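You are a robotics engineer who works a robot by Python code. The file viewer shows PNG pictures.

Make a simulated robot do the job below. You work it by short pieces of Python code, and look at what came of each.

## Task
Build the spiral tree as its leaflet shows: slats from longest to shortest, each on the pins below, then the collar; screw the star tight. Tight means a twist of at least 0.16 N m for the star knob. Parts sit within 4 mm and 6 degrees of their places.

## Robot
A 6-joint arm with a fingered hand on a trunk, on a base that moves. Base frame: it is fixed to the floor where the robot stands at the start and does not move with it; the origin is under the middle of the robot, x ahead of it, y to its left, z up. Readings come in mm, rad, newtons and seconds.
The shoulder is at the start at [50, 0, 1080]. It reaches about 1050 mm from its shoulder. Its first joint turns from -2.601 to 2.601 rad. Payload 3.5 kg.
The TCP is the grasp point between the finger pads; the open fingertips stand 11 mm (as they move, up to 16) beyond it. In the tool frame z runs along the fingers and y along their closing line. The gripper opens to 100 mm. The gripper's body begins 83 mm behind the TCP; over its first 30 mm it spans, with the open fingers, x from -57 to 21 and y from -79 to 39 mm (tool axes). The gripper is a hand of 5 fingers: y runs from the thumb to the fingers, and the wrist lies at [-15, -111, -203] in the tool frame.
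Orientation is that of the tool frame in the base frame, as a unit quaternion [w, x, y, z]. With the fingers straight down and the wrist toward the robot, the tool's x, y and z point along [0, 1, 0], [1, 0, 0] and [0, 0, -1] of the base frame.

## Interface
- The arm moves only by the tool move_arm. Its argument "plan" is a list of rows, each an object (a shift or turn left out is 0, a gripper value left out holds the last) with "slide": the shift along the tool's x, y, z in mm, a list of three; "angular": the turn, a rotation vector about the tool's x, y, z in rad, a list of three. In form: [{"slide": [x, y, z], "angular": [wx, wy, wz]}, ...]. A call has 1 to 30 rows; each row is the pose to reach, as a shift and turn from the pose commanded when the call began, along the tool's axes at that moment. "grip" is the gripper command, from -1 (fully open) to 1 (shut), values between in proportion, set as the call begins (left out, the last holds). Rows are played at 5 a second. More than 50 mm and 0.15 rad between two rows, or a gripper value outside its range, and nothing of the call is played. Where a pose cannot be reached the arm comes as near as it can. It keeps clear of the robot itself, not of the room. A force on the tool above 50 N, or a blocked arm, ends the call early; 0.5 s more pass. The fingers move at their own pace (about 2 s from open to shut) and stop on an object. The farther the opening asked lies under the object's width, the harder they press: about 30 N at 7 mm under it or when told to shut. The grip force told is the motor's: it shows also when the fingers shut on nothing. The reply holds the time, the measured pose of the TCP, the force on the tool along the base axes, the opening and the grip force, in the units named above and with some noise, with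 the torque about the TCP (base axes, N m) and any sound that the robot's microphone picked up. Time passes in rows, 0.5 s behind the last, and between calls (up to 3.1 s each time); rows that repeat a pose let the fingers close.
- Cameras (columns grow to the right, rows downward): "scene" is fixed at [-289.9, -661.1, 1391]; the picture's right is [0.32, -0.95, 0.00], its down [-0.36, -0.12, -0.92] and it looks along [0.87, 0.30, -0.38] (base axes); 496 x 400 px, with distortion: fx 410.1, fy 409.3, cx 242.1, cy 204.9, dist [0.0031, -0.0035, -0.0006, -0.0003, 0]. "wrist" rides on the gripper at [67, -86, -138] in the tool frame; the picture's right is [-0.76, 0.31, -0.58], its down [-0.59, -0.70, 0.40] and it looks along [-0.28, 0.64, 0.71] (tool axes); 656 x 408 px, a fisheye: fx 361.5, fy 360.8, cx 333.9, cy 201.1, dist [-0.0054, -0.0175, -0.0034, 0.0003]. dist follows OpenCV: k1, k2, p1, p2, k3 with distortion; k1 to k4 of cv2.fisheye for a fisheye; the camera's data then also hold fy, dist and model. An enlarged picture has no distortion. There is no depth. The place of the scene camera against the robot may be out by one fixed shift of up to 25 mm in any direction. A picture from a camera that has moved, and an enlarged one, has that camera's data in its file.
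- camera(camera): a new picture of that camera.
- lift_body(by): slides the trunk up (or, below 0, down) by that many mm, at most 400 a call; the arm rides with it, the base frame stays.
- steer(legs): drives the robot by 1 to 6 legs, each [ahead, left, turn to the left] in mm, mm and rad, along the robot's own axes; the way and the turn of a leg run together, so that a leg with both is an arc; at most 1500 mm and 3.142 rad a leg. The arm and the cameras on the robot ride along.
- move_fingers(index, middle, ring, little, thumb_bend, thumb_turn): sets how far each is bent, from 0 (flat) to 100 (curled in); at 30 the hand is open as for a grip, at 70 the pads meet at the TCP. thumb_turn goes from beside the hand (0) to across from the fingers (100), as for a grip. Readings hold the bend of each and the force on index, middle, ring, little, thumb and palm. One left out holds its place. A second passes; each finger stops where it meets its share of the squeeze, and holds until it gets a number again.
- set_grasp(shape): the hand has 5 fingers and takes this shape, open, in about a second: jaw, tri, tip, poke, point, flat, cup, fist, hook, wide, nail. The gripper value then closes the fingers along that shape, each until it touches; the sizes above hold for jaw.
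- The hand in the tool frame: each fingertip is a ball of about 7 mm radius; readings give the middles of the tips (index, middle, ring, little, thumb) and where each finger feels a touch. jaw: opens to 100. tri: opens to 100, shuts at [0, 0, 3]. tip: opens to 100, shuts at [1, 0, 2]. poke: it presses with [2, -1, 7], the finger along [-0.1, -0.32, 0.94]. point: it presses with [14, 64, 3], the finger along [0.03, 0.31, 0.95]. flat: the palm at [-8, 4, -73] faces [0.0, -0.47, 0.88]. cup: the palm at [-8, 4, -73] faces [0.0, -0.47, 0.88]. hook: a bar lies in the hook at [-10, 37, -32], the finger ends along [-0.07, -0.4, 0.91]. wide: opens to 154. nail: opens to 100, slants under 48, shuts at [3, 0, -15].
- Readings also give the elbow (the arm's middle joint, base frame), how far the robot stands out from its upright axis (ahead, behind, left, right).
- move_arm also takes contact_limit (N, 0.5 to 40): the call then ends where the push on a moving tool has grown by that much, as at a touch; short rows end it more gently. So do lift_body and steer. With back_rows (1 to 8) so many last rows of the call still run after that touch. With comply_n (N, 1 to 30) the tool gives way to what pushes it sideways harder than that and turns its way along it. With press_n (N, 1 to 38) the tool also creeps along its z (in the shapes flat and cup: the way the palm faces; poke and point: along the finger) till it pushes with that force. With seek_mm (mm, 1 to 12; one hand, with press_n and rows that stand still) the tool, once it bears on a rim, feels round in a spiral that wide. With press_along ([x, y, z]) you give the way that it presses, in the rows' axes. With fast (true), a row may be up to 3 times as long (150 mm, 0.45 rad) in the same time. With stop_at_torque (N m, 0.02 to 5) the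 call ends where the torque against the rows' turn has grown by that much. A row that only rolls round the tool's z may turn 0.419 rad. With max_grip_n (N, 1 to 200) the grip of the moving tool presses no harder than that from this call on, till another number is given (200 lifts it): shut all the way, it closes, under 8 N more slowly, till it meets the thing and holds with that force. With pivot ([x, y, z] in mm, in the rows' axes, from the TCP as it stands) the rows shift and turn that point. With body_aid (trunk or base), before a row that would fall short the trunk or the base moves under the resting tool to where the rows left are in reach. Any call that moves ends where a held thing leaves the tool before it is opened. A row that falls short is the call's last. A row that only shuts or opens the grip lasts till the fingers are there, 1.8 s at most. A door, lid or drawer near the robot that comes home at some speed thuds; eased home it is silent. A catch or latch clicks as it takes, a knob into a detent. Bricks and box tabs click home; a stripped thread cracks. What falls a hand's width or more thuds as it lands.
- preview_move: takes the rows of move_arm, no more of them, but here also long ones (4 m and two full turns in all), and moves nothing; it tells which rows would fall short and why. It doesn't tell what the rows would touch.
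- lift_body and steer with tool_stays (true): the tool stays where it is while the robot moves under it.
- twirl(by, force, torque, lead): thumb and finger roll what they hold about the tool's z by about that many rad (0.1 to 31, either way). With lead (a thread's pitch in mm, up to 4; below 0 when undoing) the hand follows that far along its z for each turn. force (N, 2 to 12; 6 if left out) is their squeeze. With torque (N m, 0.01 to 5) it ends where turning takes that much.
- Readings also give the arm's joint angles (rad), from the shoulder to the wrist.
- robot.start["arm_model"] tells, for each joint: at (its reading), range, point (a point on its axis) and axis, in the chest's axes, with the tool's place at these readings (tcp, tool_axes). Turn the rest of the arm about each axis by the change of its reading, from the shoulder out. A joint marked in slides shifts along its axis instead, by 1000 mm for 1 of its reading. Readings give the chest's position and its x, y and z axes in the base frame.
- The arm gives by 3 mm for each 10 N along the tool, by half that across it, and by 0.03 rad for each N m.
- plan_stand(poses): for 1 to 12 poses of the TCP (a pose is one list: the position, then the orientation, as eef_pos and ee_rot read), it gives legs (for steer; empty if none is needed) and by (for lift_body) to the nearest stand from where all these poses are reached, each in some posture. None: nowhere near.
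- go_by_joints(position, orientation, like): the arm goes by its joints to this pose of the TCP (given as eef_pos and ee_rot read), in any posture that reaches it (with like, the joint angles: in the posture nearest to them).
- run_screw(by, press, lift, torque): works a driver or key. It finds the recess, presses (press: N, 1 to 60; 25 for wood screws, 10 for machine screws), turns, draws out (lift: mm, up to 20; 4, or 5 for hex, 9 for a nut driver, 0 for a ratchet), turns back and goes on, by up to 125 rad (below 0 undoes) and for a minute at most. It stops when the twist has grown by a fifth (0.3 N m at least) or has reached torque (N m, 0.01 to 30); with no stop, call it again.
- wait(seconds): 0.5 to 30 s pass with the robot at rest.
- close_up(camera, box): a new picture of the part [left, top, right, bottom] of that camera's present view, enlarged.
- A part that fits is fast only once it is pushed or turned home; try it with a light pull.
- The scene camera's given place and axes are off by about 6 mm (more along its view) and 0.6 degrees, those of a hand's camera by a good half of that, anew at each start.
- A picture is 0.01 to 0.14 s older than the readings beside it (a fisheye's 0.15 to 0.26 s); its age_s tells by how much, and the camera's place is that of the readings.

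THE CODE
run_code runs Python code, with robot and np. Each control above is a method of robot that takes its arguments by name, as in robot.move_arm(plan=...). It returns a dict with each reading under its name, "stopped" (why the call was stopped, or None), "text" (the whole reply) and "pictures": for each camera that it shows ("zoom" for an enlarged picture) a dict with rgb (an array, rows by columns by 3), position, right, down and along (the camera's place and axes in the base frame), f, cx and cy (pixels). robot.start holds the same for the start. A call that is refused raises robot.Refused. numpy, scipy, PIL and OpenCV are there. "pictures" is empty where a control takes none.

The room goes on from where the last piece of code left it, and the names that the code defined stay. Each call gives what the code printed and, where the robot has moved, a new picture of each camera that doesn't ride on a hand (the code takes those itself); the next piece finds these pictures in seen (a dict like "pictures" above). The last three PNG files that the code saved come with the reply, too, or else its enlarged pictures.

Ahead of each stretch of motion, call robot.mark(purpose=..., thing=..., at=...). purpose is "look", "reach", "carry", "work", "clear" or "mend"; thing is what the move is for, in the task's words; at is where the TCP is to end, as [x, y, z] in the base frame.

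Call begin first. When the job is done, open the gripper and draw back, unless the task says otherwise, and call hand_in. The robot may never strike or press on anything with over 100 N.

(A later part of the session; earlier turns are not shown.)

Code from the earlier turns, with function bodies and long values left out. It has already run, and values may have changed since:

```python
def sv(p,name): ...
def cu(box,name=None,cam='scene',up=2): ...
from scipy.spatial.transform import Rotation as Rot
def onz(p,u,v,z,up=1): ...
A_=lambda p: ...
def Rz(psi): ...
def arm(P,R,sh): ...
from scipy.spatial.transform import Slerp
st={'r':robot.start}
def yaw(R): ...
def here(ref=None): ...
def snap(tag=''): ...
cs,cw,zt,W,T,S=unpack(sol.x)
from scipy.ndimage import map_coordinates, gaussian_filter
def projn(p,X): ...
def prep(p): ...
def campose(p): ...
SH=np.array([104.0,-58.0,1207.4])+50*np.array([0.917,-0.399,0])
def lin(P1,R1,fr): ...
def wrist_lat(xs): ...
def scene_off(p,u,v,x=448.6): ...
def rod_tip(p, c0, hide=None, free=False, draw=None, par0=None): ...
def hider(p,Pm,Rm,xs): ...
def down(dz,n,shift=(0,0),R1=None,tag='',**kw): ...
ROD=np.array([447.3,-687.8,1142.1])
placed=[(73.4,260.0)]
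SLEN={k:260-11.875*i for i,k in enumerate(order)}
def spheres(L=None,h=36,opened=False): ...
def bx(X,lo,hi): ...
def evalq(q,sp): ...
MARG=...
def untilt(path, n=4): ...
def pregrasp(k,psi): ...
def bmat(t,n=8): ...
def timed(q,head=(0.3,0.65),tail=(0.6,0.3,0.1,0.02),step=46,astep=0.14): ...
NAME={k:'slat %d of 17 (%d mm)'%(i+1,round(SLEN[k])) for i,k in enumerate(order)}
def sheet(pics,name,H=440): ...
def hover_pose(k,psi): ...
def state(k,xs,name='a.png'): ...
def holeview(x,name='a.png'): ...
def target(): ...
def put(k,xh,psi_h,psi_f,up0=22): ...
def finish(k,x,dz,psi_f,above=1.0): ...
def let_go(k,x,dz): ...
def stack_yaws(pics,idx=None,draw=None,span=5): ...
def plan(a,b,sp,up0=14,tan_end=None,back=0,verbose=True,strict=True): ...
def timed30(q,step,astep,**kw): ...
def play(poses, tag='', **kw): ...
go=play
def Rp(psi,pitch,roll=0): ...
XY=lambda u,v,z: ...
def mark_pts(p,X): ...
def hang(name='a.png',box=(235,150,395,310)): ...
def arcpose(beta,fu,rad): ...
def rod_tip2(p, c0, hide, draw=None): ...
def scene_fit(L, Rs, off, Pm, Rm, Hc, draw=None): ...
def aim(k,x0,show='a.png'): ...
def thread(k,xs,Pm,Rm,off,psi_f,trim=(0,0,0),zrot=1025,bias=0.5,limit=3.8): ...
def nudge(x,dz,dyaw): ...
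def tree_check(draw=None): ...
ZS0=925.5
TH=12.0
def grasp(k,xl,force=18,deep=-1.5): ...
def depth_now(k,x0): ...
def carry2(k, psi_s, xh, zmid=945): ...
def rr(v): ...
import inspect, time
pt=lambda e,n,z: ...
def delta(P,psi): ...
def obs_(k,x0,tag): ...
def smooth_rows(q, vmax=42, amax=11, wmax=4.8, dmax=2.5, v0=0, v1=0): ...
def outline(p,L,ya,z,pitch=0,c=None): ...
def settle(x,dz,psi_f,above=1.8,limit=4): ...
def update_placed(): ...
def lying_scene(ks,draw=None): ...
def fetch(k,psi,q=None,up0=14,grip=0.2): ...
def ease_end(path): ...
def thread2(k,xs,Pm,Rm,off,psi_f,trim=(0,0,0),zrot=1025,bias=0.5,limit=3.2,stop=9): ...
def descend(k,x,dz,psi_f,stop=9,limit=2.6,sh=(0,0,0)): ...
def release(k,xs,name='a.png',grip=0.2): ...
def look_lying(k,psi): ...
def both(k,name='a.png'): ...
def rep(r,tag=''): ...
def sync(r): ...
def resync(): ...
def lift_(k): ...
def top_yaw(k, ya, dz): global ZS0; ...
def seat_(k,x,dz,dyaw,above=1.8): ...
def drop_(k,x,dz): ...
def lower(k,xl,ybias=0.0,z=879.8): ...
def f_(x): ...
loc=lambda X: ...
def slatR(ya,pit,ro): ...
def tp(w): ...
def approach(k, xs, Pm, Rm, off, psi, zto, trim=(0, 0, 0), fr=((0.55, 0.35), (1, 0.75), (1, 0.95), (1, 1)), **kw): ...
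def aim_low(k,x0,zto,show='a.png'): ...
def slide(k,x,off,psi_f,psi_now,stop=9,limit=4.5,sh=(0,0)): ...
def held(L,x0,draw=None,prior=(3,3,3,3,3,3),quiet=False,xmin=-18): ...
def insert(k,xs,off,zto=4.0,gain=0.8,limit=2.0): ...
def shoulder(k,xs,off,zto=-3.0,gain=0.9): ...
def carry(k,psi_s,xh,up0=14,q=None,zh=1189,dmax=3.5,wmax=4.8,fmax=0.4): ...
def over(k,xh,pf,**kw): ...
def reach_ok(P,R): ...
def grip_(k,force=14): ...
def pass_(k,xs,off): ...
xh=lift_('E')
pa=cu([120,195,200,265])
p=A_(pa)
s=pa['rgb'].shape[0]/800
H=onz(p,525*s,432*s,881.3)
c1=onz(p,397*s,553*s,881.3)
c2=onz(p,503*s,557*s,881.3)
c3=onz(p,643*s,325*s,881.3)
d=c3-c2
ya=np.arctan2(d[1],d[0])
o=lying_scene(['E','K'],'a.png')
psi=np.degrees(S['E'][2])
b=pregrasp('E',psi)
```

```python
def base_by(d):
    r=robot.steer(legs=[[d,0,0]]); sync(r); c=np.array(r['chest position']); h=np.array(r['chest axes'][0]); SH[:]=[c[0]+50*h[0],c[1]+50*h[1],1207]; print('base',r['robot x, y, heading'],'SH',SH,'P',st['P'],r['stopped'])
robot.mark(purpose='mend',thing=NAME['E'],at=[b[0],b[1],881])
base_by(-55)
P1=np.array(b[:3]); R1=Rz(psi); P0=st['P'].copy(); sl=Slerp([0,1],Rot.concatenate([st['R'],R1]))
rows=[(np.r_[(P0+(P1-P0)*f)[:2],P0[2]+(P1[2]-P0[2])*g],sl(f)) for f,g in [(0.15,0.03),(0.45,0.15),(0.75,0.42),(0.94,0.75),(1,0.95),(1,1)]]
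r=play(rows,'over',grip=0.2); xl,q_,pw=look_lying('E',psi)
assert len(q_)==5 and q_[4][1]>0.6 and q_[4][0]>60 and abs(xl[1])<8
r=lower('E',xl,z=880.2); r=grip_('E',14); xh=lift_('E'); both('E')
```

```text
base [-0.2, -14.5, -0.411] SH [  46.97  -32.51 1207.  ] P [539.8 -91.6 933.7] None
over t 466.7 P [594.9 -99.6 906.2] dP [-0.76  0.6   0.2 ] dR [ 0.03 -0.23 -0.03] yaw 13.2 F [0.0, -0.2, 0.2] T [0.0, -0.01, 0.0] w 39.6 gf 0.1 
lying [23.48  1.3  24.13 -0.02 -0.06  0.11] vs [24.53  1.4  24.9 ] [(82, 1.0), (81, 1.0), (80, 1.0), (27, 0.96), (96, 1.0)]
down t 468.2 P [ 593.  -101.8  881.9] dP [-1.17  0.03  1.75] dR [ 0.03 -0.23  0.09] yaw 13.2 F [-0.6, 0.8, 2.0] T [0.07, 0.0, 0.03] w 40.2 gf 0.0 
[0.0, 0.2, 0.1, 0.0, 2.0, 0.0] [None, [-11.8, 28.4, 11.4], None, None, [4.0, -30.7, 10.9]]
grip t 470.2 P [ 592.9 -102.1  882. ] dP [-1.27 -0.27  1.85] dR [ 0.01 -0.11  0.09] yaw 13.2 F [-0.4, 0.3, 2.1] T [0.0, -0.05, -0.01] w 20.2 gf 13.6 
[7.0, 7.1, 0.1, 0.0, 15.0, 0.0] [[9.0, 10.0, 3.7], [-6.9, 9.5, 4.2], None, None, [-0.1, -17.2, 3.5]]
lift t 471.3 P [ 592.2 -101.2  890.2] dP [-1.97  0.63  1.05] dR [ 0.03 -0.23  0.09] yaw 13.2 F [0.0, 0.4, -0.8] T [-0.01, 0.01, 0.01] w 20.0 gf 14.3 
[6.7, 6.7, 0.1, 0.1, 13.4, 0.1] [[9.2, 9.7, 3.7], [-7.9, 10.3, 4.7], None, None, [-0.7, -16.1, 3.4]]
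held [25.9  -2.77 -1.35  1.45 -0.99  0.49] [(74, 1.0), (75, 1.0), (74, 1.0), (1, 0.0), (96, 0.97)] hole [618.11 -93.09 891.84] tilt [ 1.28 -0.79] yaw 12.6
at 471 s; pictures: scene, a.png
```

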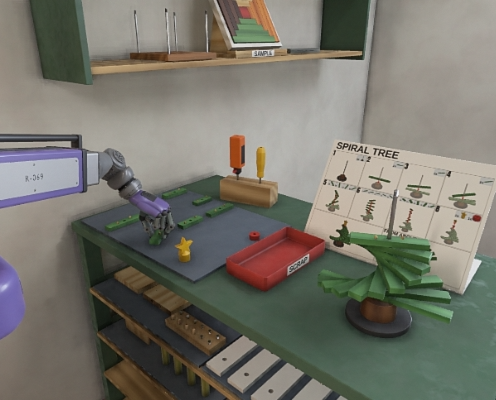

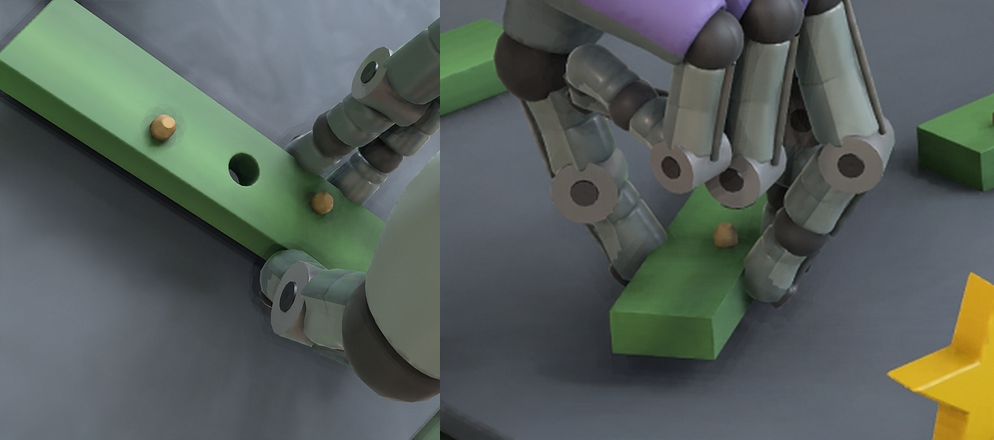

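```python
MARG['in']=50
src=inspect.getsource(carry).replace("vmax=42+7*f,amax=11+3*f","vmax=36+13*f,amax=6+6*f"); exec(src)
xs,Pm,Rm,off=over('E',xh,-64.0,fmax=0.6)
```

```text
plan cost 970 len 959 {'rod': 24, 'mat': 4, 'star': 30, 'in': 33, 'out': 44, 'pitch': 5}  
carry 27 f 0.0 t 477.9 P [ 431.9 -667.6 1188.3] dP [-1.4  -1.77 -0.7 ] dR [ 0.12  0.19 -0.24] yaw -63.9 F [-0.3, 0.6, -0.2] T [0.03, 0.03, 0.01] w 20.1 gf 13.9 
[7.0, 7.1, 0.0, 0.0, 13.9, 0.1] [[8.9, 10.0, 4.0], [-7.9, 9.8, 3.4], None, None, [0.1, -15.8, 2.5]]
held [26.06 -3.15 -0.6  -0.05 -0.54 -0.81] [(74, 0.99), (74, 1.0), (73, 0.99), (14, 0.64), (94, 0.95)] hole [ 447.59 -688.57 1188.49] tilt [-0.21 -0.61] yaw -63.0
tip [ 446.02 -688.68] (np.float64(1.35), np.float64(-5.1), np.float64(1.25), 0.85, 0.5) wrist off [ 1.57  0.11 46.58] scene shift [ 0.66 -0.3 ] (125, 250) left [ 0.36 -0.03] => off [ 1.46  0.41 46.32]
approach t 479.2 P [ 433.  -665.7 1160.4] dP [0.76 0.29 0.51] dR [-0.2   0.04 -0.21] yaw -64.8 F [-0.6, -0.8, -0.3] T [-0.03, -0.03, 0.02] w 20.1 gf 13.8 
[0.463, 1.778, 0.0, 0.279, -0.658, -1.881, 1.66]
held [26.16 -2.82 -0.34 -0.27 -0.73 -0.13] [(74, 1.0), (74, 1.0), (71, 0.97), (23, 0.52), (94, 0.94)] hole [ 447.41 -689.84 1162.11] tilt [-0.17 -0.04] yaw -64.6
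low: wrist lateral 1.12 [-0.02 -1.  ] width 7.731403527076127 40 scene [0.13 1.63] (104, 247) left [0.06 0.05] => off [ 0.5  -1.08 18.5 ]
at 479 s; pictures: scene, b.png, a.png
```

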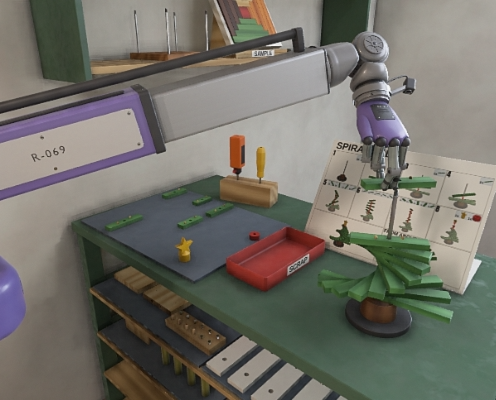

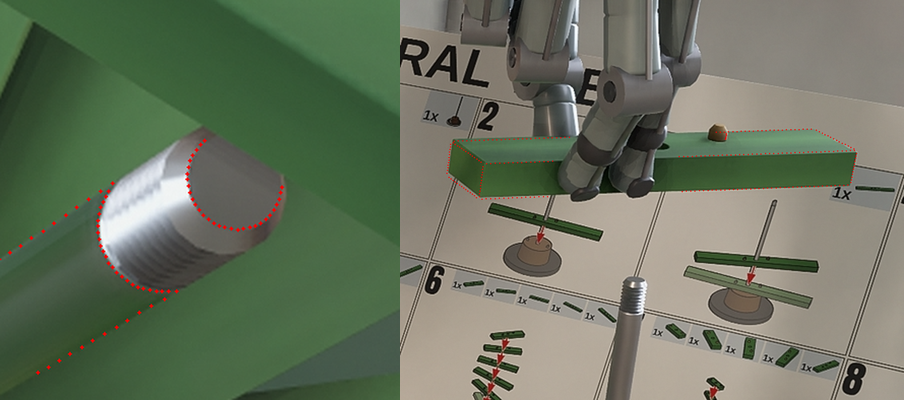

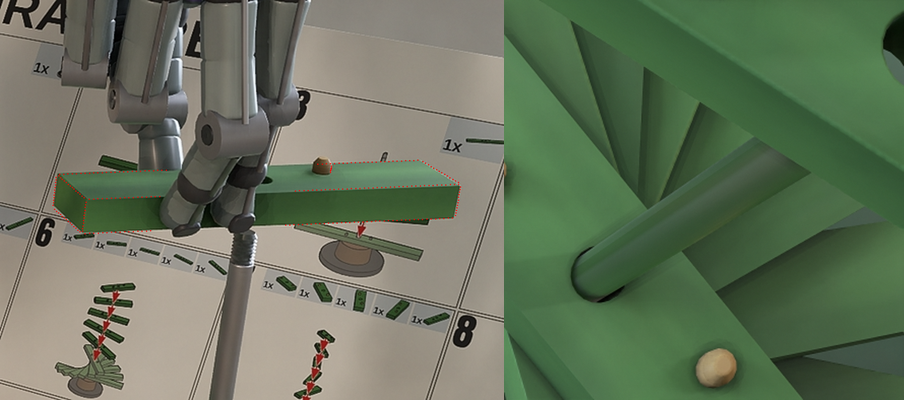

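```python
def base_off(xs,off,draw=None):
    # the held hole against the tree's top hole (the rod stands in it, within 0.6 mm), heights from the fixed camera
    p0=A_(snap()); Pm,Rm=campose(p0 if False else snap()); Hc=Pm+Rm.apply(xs[:3]); zt=ZS0+TH*(len(placed)-1)+(Hc[2]-ROD[2]-off[2]); c0=np.r_[Hc[:2]-off[:2],zt]
    u=projn(p0,c0)[0]; pz=cu([int(u[0]-32),int(u[1]-32),int(u[0]+33),int(u[1]+33)],cam='wrist'); p=A_(pz); img=prep(pz)
    hv=(c0-p['position'])[:2]; a0=np.arctan2(hv[1],hv[0]); A=a0+np.pi+np.linspace(-1.9,1.9,60); ring=np.stack([np.cos(A),np.sin(A),0*A],1); best=(-1,)
    def samp(X): v=projn(p,X); return np.stack([map_coordinates(img[...,ch],v.T[::-1],order=1,mode='nearest') for ch in range(3)],1).sum(1)
    for dx in np.arange(-3,3.01,0.15):
        for dy in np.arange(-3,3.01,0.15):
            c=c0+[dx,dy,0]; s=np.sqrt(np.clip(samp(c+ring*4.85)-samp(c+ring*4.35),0,2)).mean()
            if s>best[0]: best=(s,c)
    c=best[1]; print('base: hole over base',(Hc-c)[:2].round(2),'score %.2f'%best[0])
    if draw: sheet([mark_pts(pz,c+ring[::3]*4.6)],draw,H=500)
    return (Hc-c)[:2]
bo=base_off(xs,off,'a.png')
```

```text
base: hole over base [ 0.95 -1.38] score 1.38
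at 479 s; pictures: a.png
```

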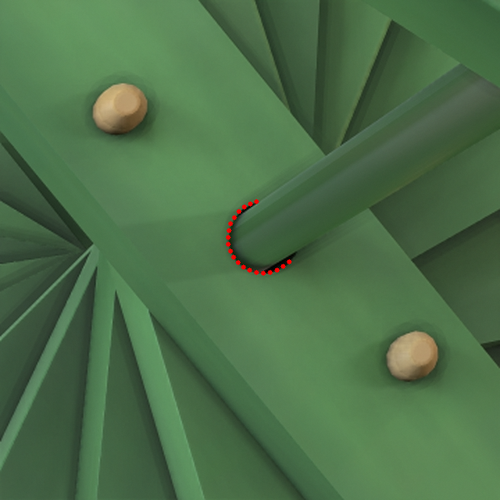

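```python
def passed_(k,xs2):
    # the fixed camera's picture is newer than the hand camera's: is the slat level and past the shoulder there?
    Pm,Rm=campose(snap()); Rs=Rm*Rot.from_rotvec(np.radians(xs2[3:6])); Hc=Pm+Rm.apply(xs2[:3]); dr=[]
    v,e1,e2,n,I=scene_fit(SLEN[k],Rs,np.array([0,0,-2.8]),Pm,Rm,Hc,dr); o=np.array([0,0,-2.8])+v[0]*e1+v[1]*e2; print('newer picture',o,n); sheet(dr,'a.png',H=500); return o,n[0]/n[1]
def pass_(k,xs,off):
    xs2,Pm,Rm,off=insert(k,xs,off,limit=2.6)
    if not(abs(xs2[4]-xs[4])<2 and off[2]<6 and not st['r']['stopped']): return xs2,off,False
    xs3,Pm,Rm,off=shoulder(k,xs2,off)
    if st['r']['stopped']: return xs3,off,False
    if abs(xs3[4]-xs2[4])<2.5 and off[2]<-1.2: return xs3,off,True
    o,f=passed_(k,xs2)
    return (xs2,o,True) if (o[2]<-1.5 and f>0.35 and st['r']['ft_force'][2]<1.2) else (xs3,off,False)
off[0]=0.7
xs3,off,ok=pass_('E',xs,off); print(ok)
if ok:
    r=slide('E',xs3,off,-64.8,yaw(campose(snap())[1])-xs3[5],sh=-0.5*off[:2]); x,dz,tl,ya=state('E',xs3,'b.png'); print(r['finger forces'])
```

```text
insert t 480.8 P [ 431.  -666.  1144.8] dP [-0.68 -0.87 -0.59] dR [-0.1  -0.02 -0.21] yaw -64.8 F [-0.1, -1.0, -0.9] T [0.01, 0.04, -0.04] w 20.1 gf 13.7 
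held [26.14 -2.81 -0.33 -0.2  -0.53 -0.25] [(74, 0.97), (74, 1.0), (73, 0.97), (24, 0.62), (96, 0.96)] hole [ 446.01 -688.37 1146.39] tilt [-0.16  0.32] yaw -64.6
low: wrist lateral -0.21 [-0.02 -1.  ] width 7.82493394255812 29 scene [ 0.21 -1.54] (96, 245) left [ 0.11 -0.05] => off [-0.39  0.33  2.87]
in-hand change [-0.   0.   0.   0.1  0.2 -0.1] [6.9, 7.0, 0.2, 0.0, 13.9, 0.1] [0.463, 1.759, 0.0, 0.276, -0.654, -1.866, 1.672]
shoulder t 482.0 P [ 433.5 -666.4 1139. ] dP [ 1.46 -0.97 -0.53] dR [-0.2   0.04 -0.21] yaw -64.8 F [-0.5, -0.2, -0.1] T [0.01, -0.02, -0.01] w 20.1 gf 14.3 
held [26.17 -2.88 -0.46 -0.26 -0.89 -0.06] [(74, 0.97), (74, 1.0), (70, 0.99), (24, 0.71), (96, 0.94)] hole [ 447.89 -688.36 1140.48] tilt [-0.17 -0.26] yaw -64.7
low: wrist lateral 0.32 [-0.02 -1.  ] width 7.7687980775722165 23 scene [-0.21 -0.13] (110, 244) left [-0.1 -0. ] => off [-0.11 -0.42 -2.1 ]
in-hand change [ 0.  -0.1 -0.1 -0.1 -0.4  0.2] [6.9, 7.0, 0.0, 0.1, 13.9, 0.1] [0.461, 1.751, 0.0, 0.276, -0.653, -1.861, 1.677]
True
slide t 485.5 P [ 433.5 -666.3 1064.8] dP [ 1.38 -1.09 -1.22] dR [-0.2   0.04 -0.15] yaw -64.8 F [0.0, 0.4, -0.7] T [0.0, 0.03, 0.02] w 20.4 gf 13.6 
held [25.79 -3.08 -0.94 -0.63 -1.45  0.94] [(75, 0.89), (81, 1.0), (80, 1.0), (25, 0.56), (79, 0.82)] hole [ 447.6  -688.7  1067.19] tilt [-0.53 -0.73] yaw -65.7
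over seat 9.1
[6.9, 7.1, 0.0, 0.0, 13.9, 0.0]
at 486 s; pictures: scene, a.png, b.png
```

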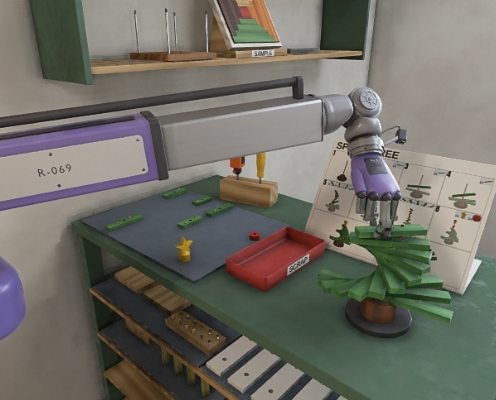

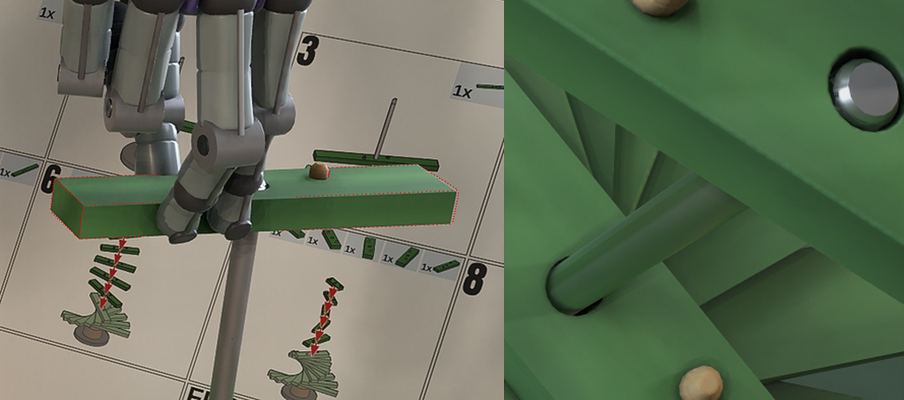

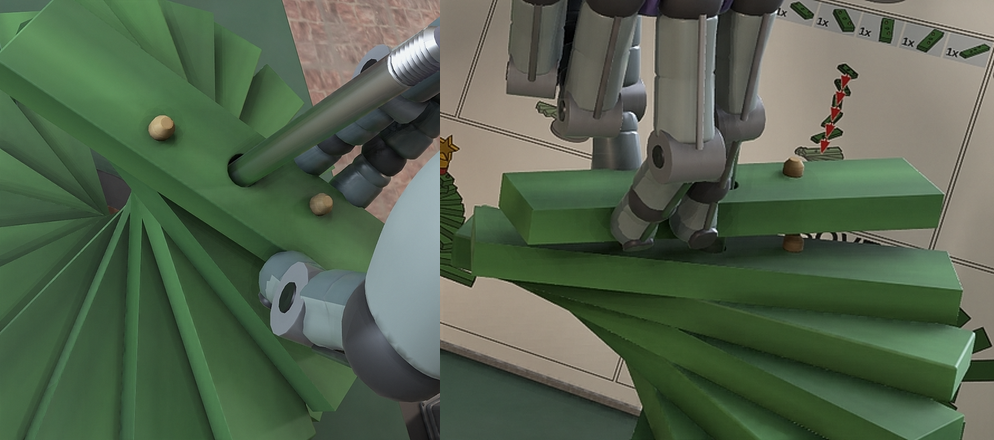

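```python
x,dz,tl,ya=seat_('E',x,dz,1.0)
if dz<4.2 and st['r']['ft_force'][2]<2.5 and not st['r']['stopped']:
    r=nudge(x,0,float(np.clip(-67.6-ya,-4,0))); x,dz,tl,ya=state('E',x); drop_('E',x,dz)
```

```text
seat 7.3 t 486.6 P [ 433.7 -665.7 1058.3] dP [ 1.97 -0.25 -0.4 ] dR [-0.1  -0.02 -0.07] yaw -63.8 F [0.8, 0.5, -0.4] T [0.02, 0.02, 0.01] w 20.4 gf 14.3 
held [25.9  -2.98 -0.65 -0.78 -1.89  1.05] [(75, 0.88), (81, 1.0), (79, 0.97), (25, 0.56), (83, 0.81)] hole [ 446.74 -687.76 1057.89] tilt [-0.75 -1.16] yaw -64.9
over seat 1.1
[6.9, 7.1, 0.0, 0.1, 13.9, 0.0] [[9.0, 10.3, 4.3], [-9.3, 8.1, 2.3], None, None, [0.4, -15.9, 3.1]]
nudge t 487.5 P [ 432.9 -665.5 1058. ] dP [ 0.12 -0.69 -0.7 ] dR [0.06 0.01 0.05] yaw -66.3 F [0.3, -0.6, 0.5] T [0.02, -0.02, 0.0] w 18.8 gf 13.7 
held [25.91 -2.82 -0.31 -0.44 -2.87  0.92] [(79, 0.91), (81, 1.0), (80, 1.0), (25, 0.84), (78, 0.87)] hole [ 447.43 -688.61 1058.39] tilt [-0.36 -2.19] yaw -67.5
over seat 1.0
open t 489.1 P [ 433.  -665.4 1058. ] dP [ 0.22 -0.59 -0.7 ] dR [0.06 0.01 0.05] yaw -66.3 F [-1.0, 0.6, 0.8] T [0.0, 0.01, -0.01] w 40.7 gf 0.0 
held [25.56 -3.    2.14 -1.18 -0.51 -0.11] [(78, 0.94), (81, 1.0), (78, 0.92), (25, 0.84), (81, 0.77)] hole [ 447.58 -688.2  1055.92] tilt [-1.06  0.14] yaw -66.4
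over seat -1.5
SEATED E
stack dev [ 0.8  1.8  0.6 -0.4  0.1 -0.5 -0.5 -0.4 -1.2 -0.9 -1.  -0.1]
at 489 s; pictures: scene, a.png
```

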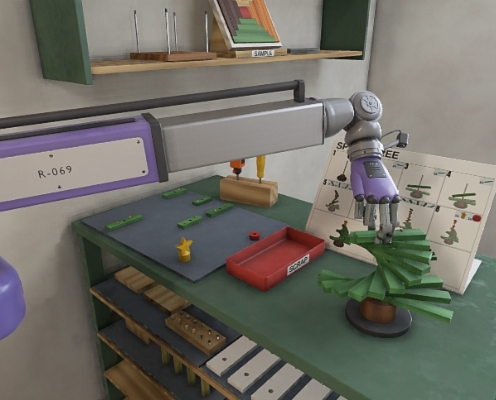

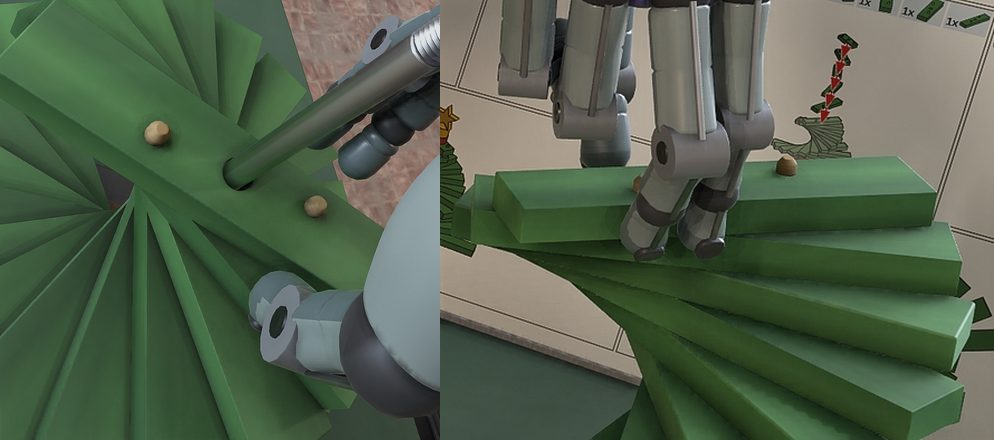

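```python
placed[-1]=(-66.6,placed[-1][1])
psi=np.degrees(S['C'][2])+180; resync(); MARG['in']=20
q=plan(here(),pregrasp('C',psi),spheres(),up0=14,back=3,tan_end=[0,0,1,0]); print(q[::40].round(0)); MARG['in']=50
path=untilt(timed30(q,46,0.135,tail=(0.6,0.28,0.07))); print(len(path))
```

```text
plan cost 1773 len 1761 {'rod': 17, 'mat': 6, 'tree': 4, 'in': 20, 'pitch': 10, 'cam': 27}  
[[ 433. -665. 1059.  -66.]
 [ 442. -644. 1078.  -60.]
 [ 495. -560. 1080.  -30.]
 [ 536. -493. 1075.   -7.]
 [ 552. -465. 1067.    3.]
 [ 557. -455. 1063.    7.]
 [ 559. -451. 1060.    8.]
 [ 562. -445. 1057.   10.]
 [ 570. -431. 1049.   15.]
 [ 585. -394. 1033.   27.]
 [ 607. -314. 1008.   51.]
 [ 637. -174.  972.   93.]
 [ 667.  -21.  932.  138.]]
34
at 489 s; pictures: none, as the robot has not moved
```

```python
xl=fetch('C',psi,q=q)
r=lower('C',xl,z=880.2); r=grip_('C',14); xh=lift_('C'); both('C')
```

```text
reach 30 t 496.2 P [678.9  47.  907. ] dP [-0.71  0.8   1.  ] dR [0.16 0.2  0.31] yaw 157.9 F [0.0, 0.1, 0.4] T [-0.02, -0.02, -0.01] w 41.0 gf 0.0 
lying [24.64 -1.56 24.94 -0.17 -0.16  0.19] vs [23.1   0.36 25.24] [(76, 1.0), (76, 1.0), (66, 0.41), (28, 1.0), (95, 0.99)]
down t 497.3 P [678.6  45.  881.4] dP [ 0.85 -0.19  1.78] dR [0.04 0.22 0.05] yaw 157.4 F [0.2, -1.4, 2.1] T [-0.09, 0.04, 0.02] w 41.0 gf 0.1 
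[0.1, 0.1, 0.0, 0.0, 2.8, 0.0] [None, None, None, None, [4.4, -30.1, 12.5]]
grip t 500.0 P [676.7  45.  881.4] dP [-1.05 -0.19  1.78] dR [-0.09  0.13  0.05] yaw 157.4 F [-0.5, -0.6, 3.9] T [0.0, 0.03, 0.02] w 20.6 gf 14.6 
[6.2, 9.7, 0.0, 0.0, 16.5, 0.0] [[8.9, 12.2, 2.8], [-8.5, 10.9, 6.0], None, None, [0.1, -16.1, 4.3]]
lift t 501.1 P [677.4  44.5 889.7] dP [-0.35 -0.69  1.08] dR [0.04 0.22 0.05] yaw 157.4 F [-0.2, -0.7, 0.0] T [0.01, -0.03, 0.01] w 20.6 gf 14.2 
[6.0, 7.9, 0.0, 0.0, 14.0, 0.0] [[9.5, 11.6, 2.8], [-9.7, 10.3, 4.7], None, None, [0.0, -15.0, 3.3]]
held [22.68  1.15  1.45 -1.13 -0.29  3.84] [(68, 1.0), (68, 1.0), (68, 1.0), (17, 0.88), (94, 0.88)] hole [657.32  55.05 889.05] tilt [-1.04 -0.02] yaw 153.4
at 501 s; pictures: scene, a.png
```

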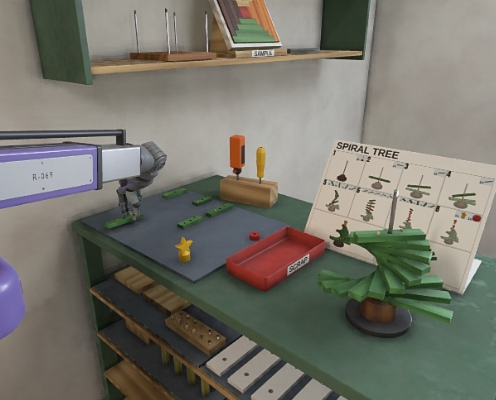

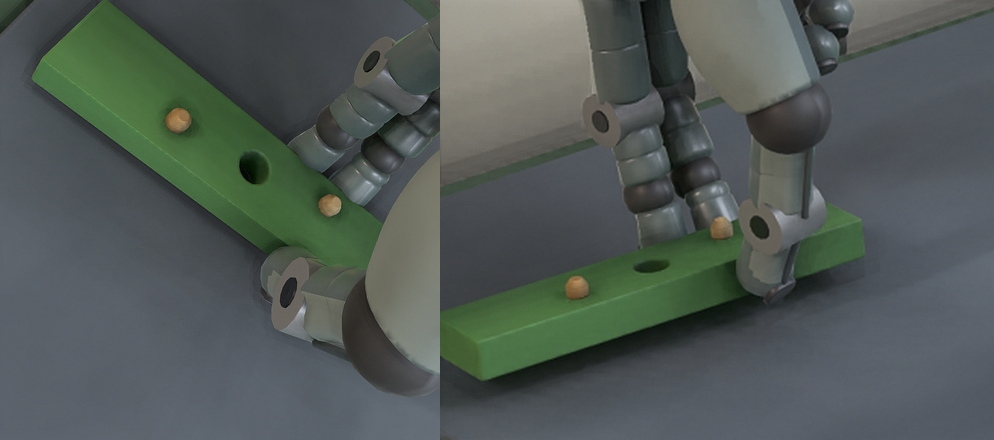

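```python
pf=target()-360; print(pf)
xs,Pm,Rm,off=over('C',xh,pf,fmax=0.2)
bo=base_off(xs,off)
```

```text
-46.89999999999998
plan cost 1649 len 1647 {'rod': 26, 'mat': 3, 'pitch': 17, 'cam': 23}  
carry A 27 f 0.0 t 507.1 P [ 615.3 -342.3 1048.9] dP [-1.58  0.31 -0.6 ] dR [-0.1  -0.06  0.02] yaw 57.4 F [0.2, -0.2, -1.2] T [-0.03, 0.03, 0.0] w 20.5 gf 13.8 
carry 27 f 0.0 t 513.3 P [ 430.3 -671.4 1188.5] dP [-1.43 -0.13 -0.5 ] dR [ 0.11 -0.04 -0.07] yaw -43.9 F [-0.8, -0.4, -0.3] T [0.04, -0.03, 0.04] w 18.9 gf 13.7 
[6.0, 7.5, 0.0, 0.0, 13.5, 0.1] [[9.4, 10.5, 3.8], [-8.8, 10.1, 3.8], None, None, [0.0, -16.1, 3.7]]
held [22.71  0.82  2.91 -1.23 -1.67  2.91] [(68, 0.99), (68, 1.0), (67, 0.97), (28, 1.0), (87, 0.85)] hole [ 446.18 -687.89 1186.25] tilt [-1.23 -1.67] yaw -46.8
tip [ 446.19 -687.62] (np.float64(1.1), np.float64(0.95), np.float64(1.0), 0.8, 0.54) wrist off [-0.01 -0.27 43.82] scene shift [1.23 2.57] (115, 210) left [0.45 0.1 ] => off [ 1.12  0.45 46.07]
approach t 514.5 P [ 427.2 -671.  1159.8] dP [-3.38  0.65  0.05] dR [-0.11 -0.07  0.16] yaw -43.8 F [-0.1, 0.7, -0.4] T [0.02, -0.03, -0.01] w 18.9 gf 13.5 
[0.478, 1.791, 0.0, 0.237, -0.627, -1.649, 1.363]
held [22.71  0.87  3.   -1.23 -1.64  2.87] [(67, 0.99), (68, 1.0), (68, 0.96), (28, 1.0), (84, 0.86)] hole [ 444.56 -688.74 1156.81] tilt [-0.55  0.19] yaw -46.6
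low: wrist lateral -1.47 [ 0.34 -0.94] width 7.950887855515818 31 scene [-0.25  0.72] (123, 198) left [-0.06  0.03] => off [-0.8   1.2  17.82]
base: hole over base [-1.7   0.75] score 1.27
at 515 s; pictures: scene, b.png, a.png
```

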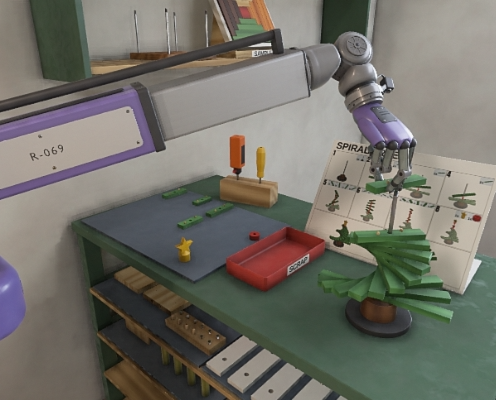

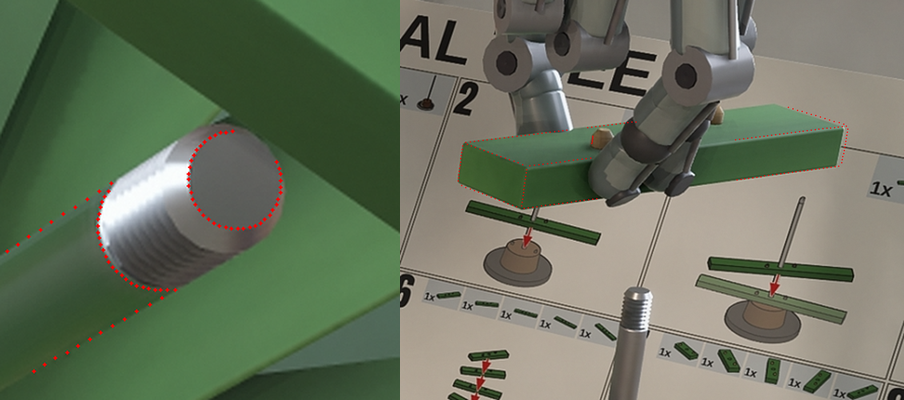

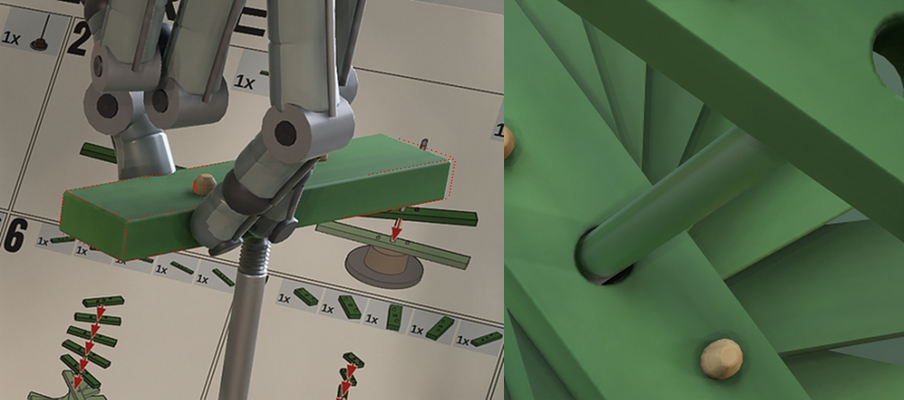

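```python
off[:2]=[-1.0,1.1]
xs3,off,ok=pass_('C',xs,off); print(ok)
if ok:
    r=slide('C',xs3,off,pf,yaw(campose(snap())[1])-xs3[5],sh=-0.5*off[:2]); x,dz,tl,ya=state('C',xs3,'b.png'); print(r['finger forces'])
```

```text
insert t 516.2 P [ 429.3 -672.1 1146. ] dP [-2.08  0.43  0.07] dR [-0.11 -0.08  0.01] yaw -44.0 F [-1.2, -1.0, -1.1] T [-0.02, 0.01, 0.0] w 18.5 gf 13.9 
held [22.64  1.07  2.41 -0.8  -0.07  2.35] [(68, 0.99), (68, 1.0), (68, 0.94), (28, 1.0), (88, 0.88)] hole [ 446.21 -689.93 1143.77] tilt [-0.14  1.76] yaw -46.2
low: wrist lateral -0.52 [ 0.34 -0.94] width 7.7932338467872135 31 scene [-1.03  0.72] (117, 195) left [-0.19  0.05] => off [-1.67 -0.27  5.5 ]
in-hand change [-0.1  0.2 -0.6  0.4  1.6 -0.5] [6.5, 7.4, 0.0, 0.0, 12.9, 0.1] [0.478, 1.772, 0.0, 0.236, -0.627, -1.635, 1.374]
shoulder t 517.7 P [ 430.1 -672.4 1140. ] dP [-2.78 -0.12  2.57] dR [-0.15 -0.18  0.01] yaw -44.0 F [-0.6, -0.2, 1.2] T [0.0, 0.0, -0.02] w 18.4 gf 14.0 STOP stopped in row 5: the force on the tool changed by as much as was asked; the commanded pose now lies on the row's line, as far along as the tool got
held [22.42  1.53  0.77 -0.49  3.59  2.69] [(66, 0.98), (68, 1.0), (67, 0.99), (26, 1.0), (95, 0.86)] hole [ 445.99 -687.85 1140.52] tilt [0.3  5.45] yaw -46.6
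low: wrist lateral -0.17 [ 0.34 -0.94] width 7.7709858169714545 28 scene [0.66 2.81] (80, 195) left [0.06 0.08] => off [1.28 0.69 0.43]
in-hand change [-0.2  0.5 -1.6  0.3  3.7  0.3] [6.9, 7.6, 0.0, 0.0, 13.0, 0.0] [0.476, 1.765, 0.0, 0.234, -0.627, -1.63, 1.379]
False
at 518 s; pictures: scene, a.png
```

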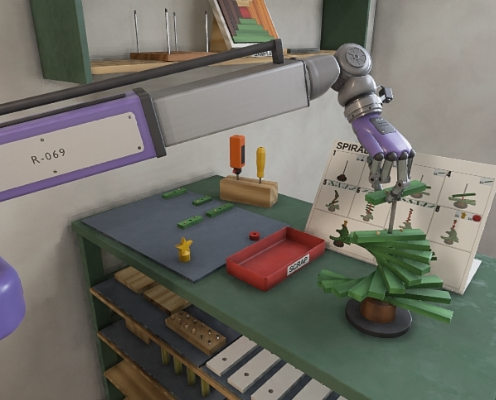

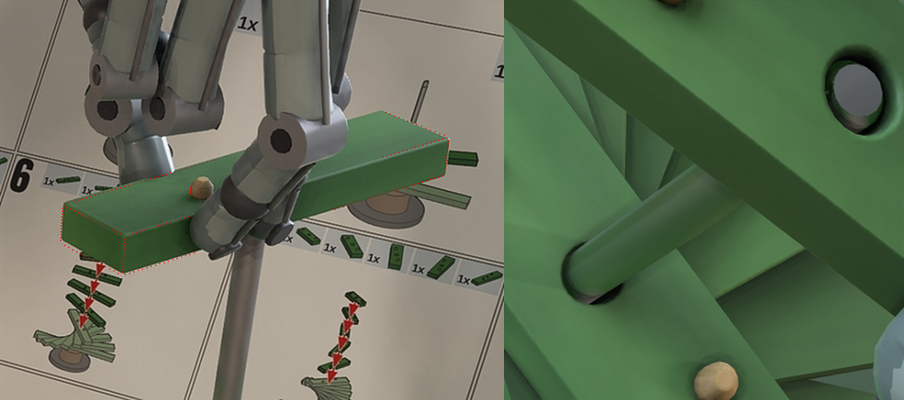

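```python
def unhook(k,x,ang,sh=(-0.3,0),D=2.4):
    P0=st['P'].copy(); R0=st['R']; piv=R0.apply(x[:3]); Rw=Rz(yaw(R0)-x[5]); ey=Rw.apply([0,1,0]); s_=Rw.apply([sh[0],sh[1],0]); rows=[]
    for f,z in [(0.5,0.1),(1,0.35),(1,0.7),(1,1)]:
        Dr=Rot.from_rotvec(ey*np.radians(-ang*f)); rows.append((P0+piv-Dr.apply(piv)+s_*f-[0,0,z*D],Dr*R0))
    r=go(rows,'unhook'); x2,Pm,Rm,o=aim_low(k,x,-2.0); print((x2-x).round(1),r['finger forces']); return x2,o
xs4,off=unhook('C',xs3,3.5,sh=(-0.5,-0.1))
```

```text
unhook t 518.8 P [ 429.5 -670.8 1140.6] dP [-0.36  1.2   1.63] dR [-0.02  0.16  0.03] yaw -43.9 F [-1.2, -1.5, 1.7] T [-0.01, -0.02, -0.01] w 18.5 gf 14.3 
held [22.73  1.9   0.08 -0.72  5.73  3.94] [(64, 1.0), (68, 1.0), (68, 0.99), (24, 1.0), (93, 0.83)] hole [ 445.97 -689.32 1139.99] tilt [0.08 4.14] yaw -47.9
low: wrist lateral -0.20 [ 0.27 -0.96] width 7.859479398324424 33 scene [0.16 1.47] (62, 197) left [0.   0.05] => off [ 0.41  0.33 -0.65]
[ 0.3  0.4 -0.7 -0.2  2.1  1.3] [7.1, 7.1, 0.0, 0.1, 13.1, 0.0]
at 519 s; pictures: scene, a.png
```

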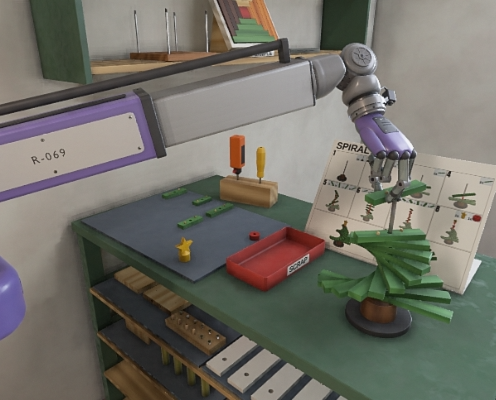

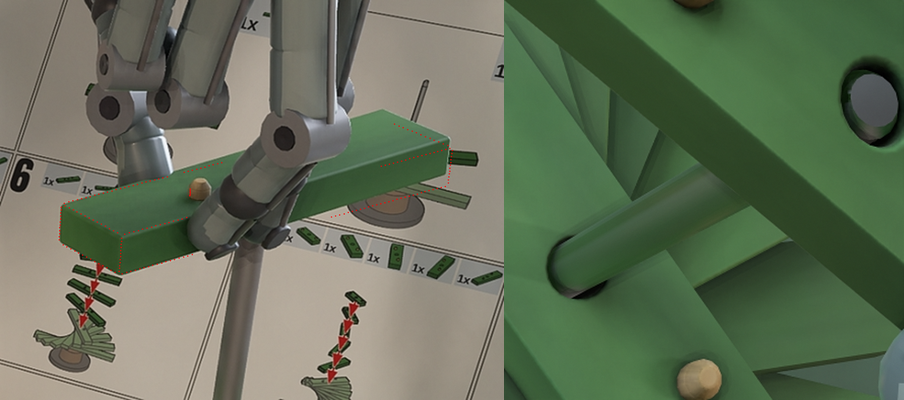

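```python
xs5,off=unhook('C',xs4,0.0,sh=(0,2.0),D=0.8)
```

```text
unhook t 519.8 P [ 429.3 -672.4 1141.3] dP [0.92 0.94 3.13] dR [-0.02  0.16  0.03] yaw -43.9 F [0.6, 1.2, 1.6] T [-0.05, -0.03, -0.02] w 18.5 gf 14.5 
held [22.32  1.28 -0.54 -0.65  6.76  2.79] [(65, 1.0), (68, 1.0), (68, 0.99), (24, 1.0), (92, 0.86)] hole [ 444.78 -688.45 1140.28] tilt [0.02 5.24] yaw -46.8
low: wrist lateral -0.00 [ 0.27 -0.96] width 7.719750845002878 26 scene [0.28 3.04] (115, 193) left [-0.01  0.09] => off [0.9  0.24 0.81]
[-0.4 -0.6 -0.6  0.1  1.  -1.2] [5.9, 7.4, 0.0, 0.0, 13.9, 0.0]
at 520 s; pictures: scene, a.png
```

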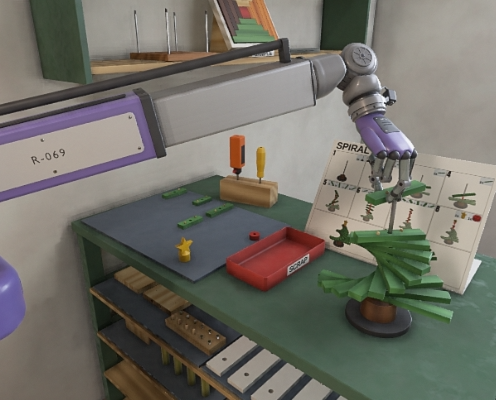

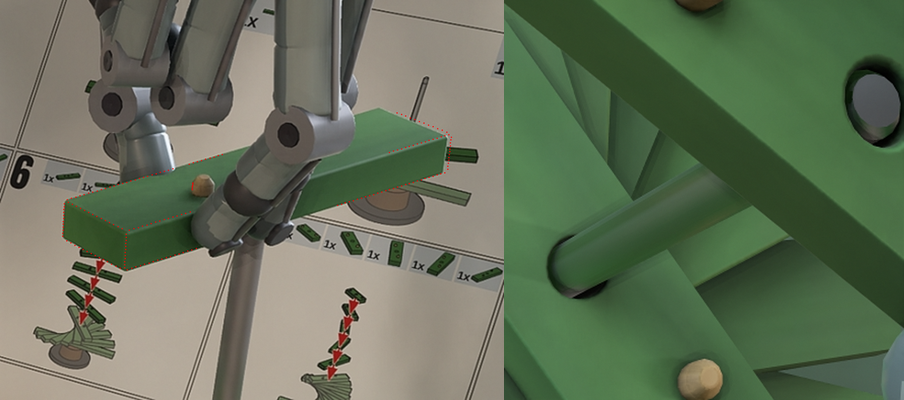

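```python
xs6,off=unhook('C',xs5,1.5,sh=(-1.4,-0.8),D=0.4)
```

```text
unhook t 520.7 P [ 428.5 -671.8 1139.9] dP [ 0.49 -0.02  1.54] dR [-0.16 -0.01 -0.07] yaw -44.0 F [0.6, -1.3, -0.5] T [0.02, -0.01, -0.03] w 18.4 gf 14.6 
held [22.83  1.3   0.91 -0.61  2.8   3.27] [(66, 0.97), (68, 1.0), (68, 1.0), (26, 1.0), (85, 0.66)] hole [ 445.46 -689.21 1137.72] tilt [ 0.05 -0.2 ] yaw -47.2
low: wrist lateral -0.38 [ 0.24 -0.97] width 7.7511020032684605 31 scene [-0.26 -0.55] (91, 195) left [-0.06 -0.01] => off [-0.6   0.18 -2.4 ]
[ 0.5  0.   1.4  0.  -4.   0.5] [6.1, 8.0, 0.0, 0.0, 13.3, 0.0]
at 521 s; pictures: scene, a.png
```

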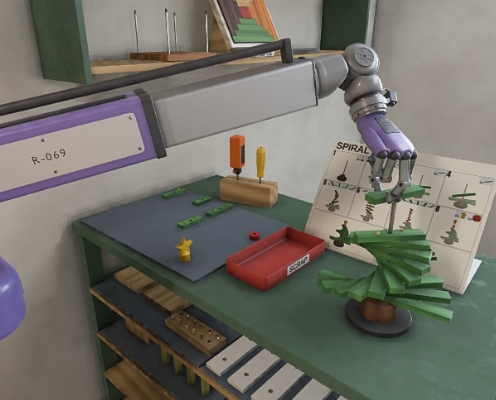

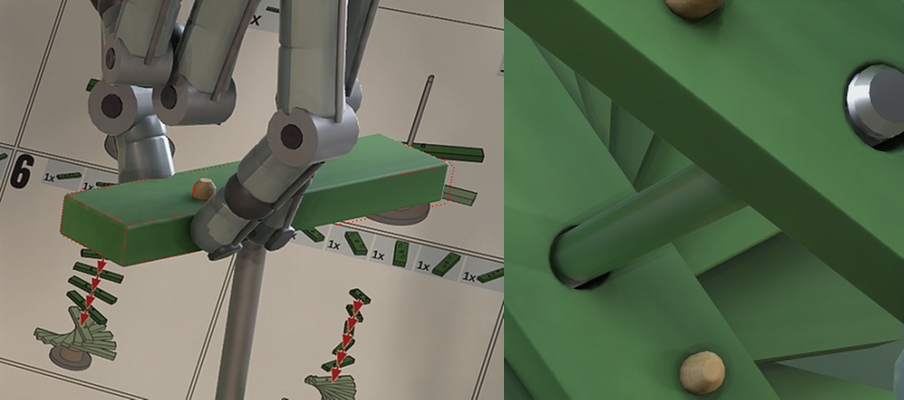

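```python
r=slide('C',xs6,off,pf,-47.2,sh=(0.3,-0.5),limit=4); x,dz,tl,ya=state('C',xs6); print(r['finger forces'])
```

```text
slide t 523.6 P [ 427.8 -672.7 1078.9] dP [-0.42 -0.34  1.75] dR [-0.11  0.09 -0.26] yaw -43.9 F [0.4, -0.1, 0.1] T [0.04, -0.02, 0.01] w 19.1 gf 15.0 
held [22.79  0.59  0.66 -1.31  4.52  1.79] [(67, 0.85), (76, 1.0), (76, 0.99), (27, 1.0), (79, 0.61)] hole [ 445.97 -688.45 1076.6 ] tilt [-0.57  1.51] yaw -45.8
over seat 7.3
[6.2, 7.2, 0.0, 0.1, 13.5, 0.0]
at 524 s; pictures: scene, a.png
```

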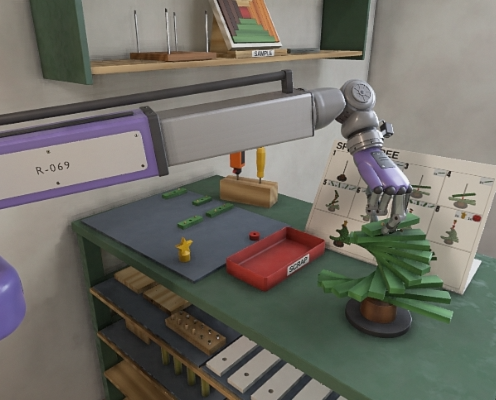

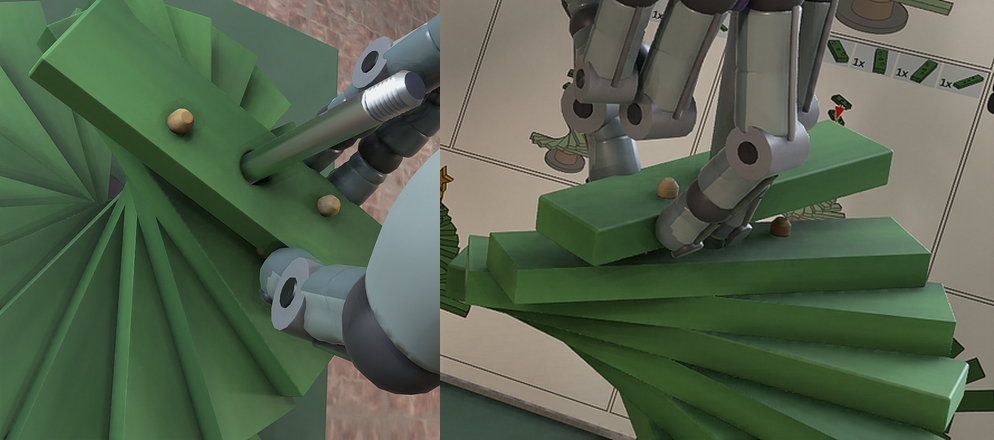

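```python
x,dz,tl,ya=seat_('C',x,10.0,-0.9)
if dz<2 and st['r']['ft_force'][2]<2.5 and not st['r']['stopped']: x2,dz,tl,ya=release('C',x+[0,0,2,0,0,0])
```

```text
seat 8.2 t 524.7 P [ 428.1 -672.8 1070.7] dP [-0.37 -0.69  1.75] dR [-0.06 -0.04  0.02] yaw -44.5 F [0.2, -0.2, 0.0] T [0.01, 0.02, -0.05] w 19.1 gf 13.2 
held [22.86  0.84  1.04 -1.34  4.95  1.62] [(71, 0.77), (76, 1.0), (76, 0.99), (26, 1.0), (74, 0.72)] hole [ 444.6  -688.15 1068.79] tilt [-0.61  2.  ] yaw -46.0
over seat -0.9
[6.3, 7.4, 0.0, 0.0, 13.5, 0.0] [[9.1, 10.9, 3.2], [-7.3, 11.7, 4.4], None, None, [-0.7, -14.9, 3.0]]
open t 526.5 P [ 428.2 -672.6 1070.7] dP [-0.27 -0.49  1.75] dR [-0.06 -0.05  0.12] yaw -44.4 F [0.0, -0.4, -0.2] T [-0.04, 0.0, 0.02] w 40.1 gf 0.1 
held [23.    1.16  3.89 -2.3   2.98  2.12] [(73, 0.89), (76, 1.0), (71, 0.99), (28, 1.0), (77, 0.66)] hole [ 444.52 -688.14 1065.92] tilt [-1.6   0.04] yaw -46.5
over seat -3.7
at 526 s; pictures: scene, a.png
```

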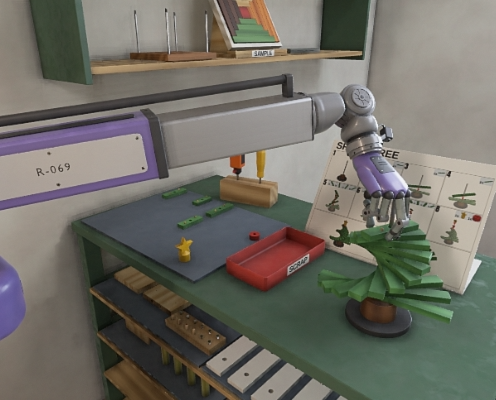

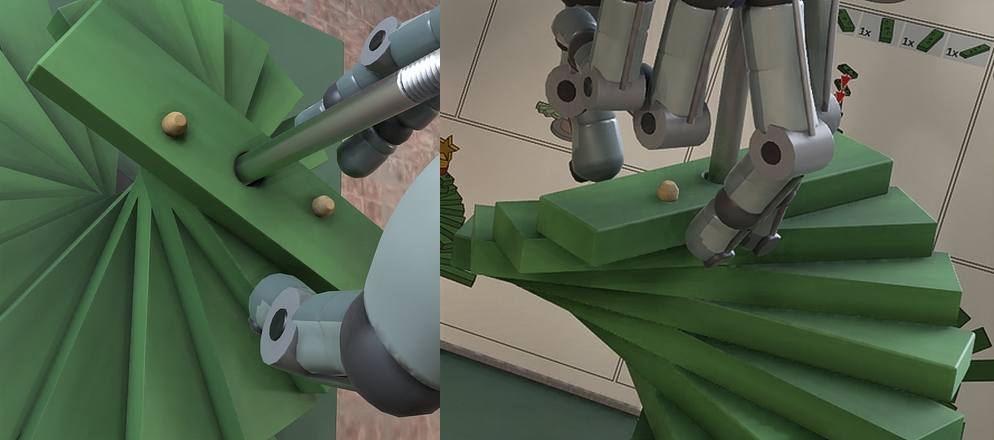

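```python
placed.append((-46.5,SLEN['C'])); update_placed()
o=lying_scene(['J','F','K','H'],'b.png')
for k_ in o: S[k_][:3]=o[k_]
psi=np.degrees(S['J'][2]); b=np.array(pregrasp('J',psi)); bm=b-[90*0.917,-90*0.399,-30,0]; resync(); MARG['in']=20
q=plan(here(),list(bm),spheres(),up0=14,back=3); MARG['in']=50
path=untilt(timed30(q,46,0.135,tail=(0.6,0.28)))
robot.mark(purpose='reach',thing=NAME['J'],at=[b[0],b[1],881.])
r=go(path,'reach %d'%len(path),grip=0.2); assert not r['stopped']
base_by(90)
r=play(lin(b[:3],Rz(psi),[0.35,0.72,0.94,1]),'over'); xl,q_,pw=look_lying('J',psi); both('J')
```

```text
stack dev [ 0.7  1.7  0.6 -0.4  0.2 -0.5 -0.5 -0.3 -1.1 -0.9 -1.  -0.4  3.4]
J [-1.  -0.5] 0.4 79 / 124
F [-0.2  0.3] 0.2 78 / 124
K [-0.6 -0.7] -1.1 80 / 124
H [-1.2 -1.1] -0.9 72 / 124
plan cost 899 len 864 {'rod': 20, 'mat': 36, 'tree': 6, 'pitch': 15}  
reach 19 t 531.4 P [ 736.1 -138.3  936.6] dP [0.07 1.69 0.6 ] dR [ 0.13  0.09 -0.23] yaw -22.5 F [0.9, 0.6, 0.0] T [-0.05, 0.0, 0.0] w 40.1 gf 0.0 
base [80.9, -48.7, -0.409] SH [ 131.56  -70.02 1207.  ] P [ 820.  -175.8  937. ] None
over t 533.9 P [ 818.7 -175.   904.2] dP [ 0.14  0.9  -1.8 ] dR [ 0.13  0.09 -0.23] yaw -22.5 F [0.8, 0.0, 0.4] T [-0.03, 0.02, -0.01] w 40.1 gf 0.1 
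lying [20.27  2.68 23.78 -0.27  0.3  -0.28] vs [19.13  1.16 24.03] [(70, 1.0), (70, 1.0), (70, 1.0), (28, 1.0), (96, 0.71)]
at 534 s; pictures: scene, b.png, a.png
```

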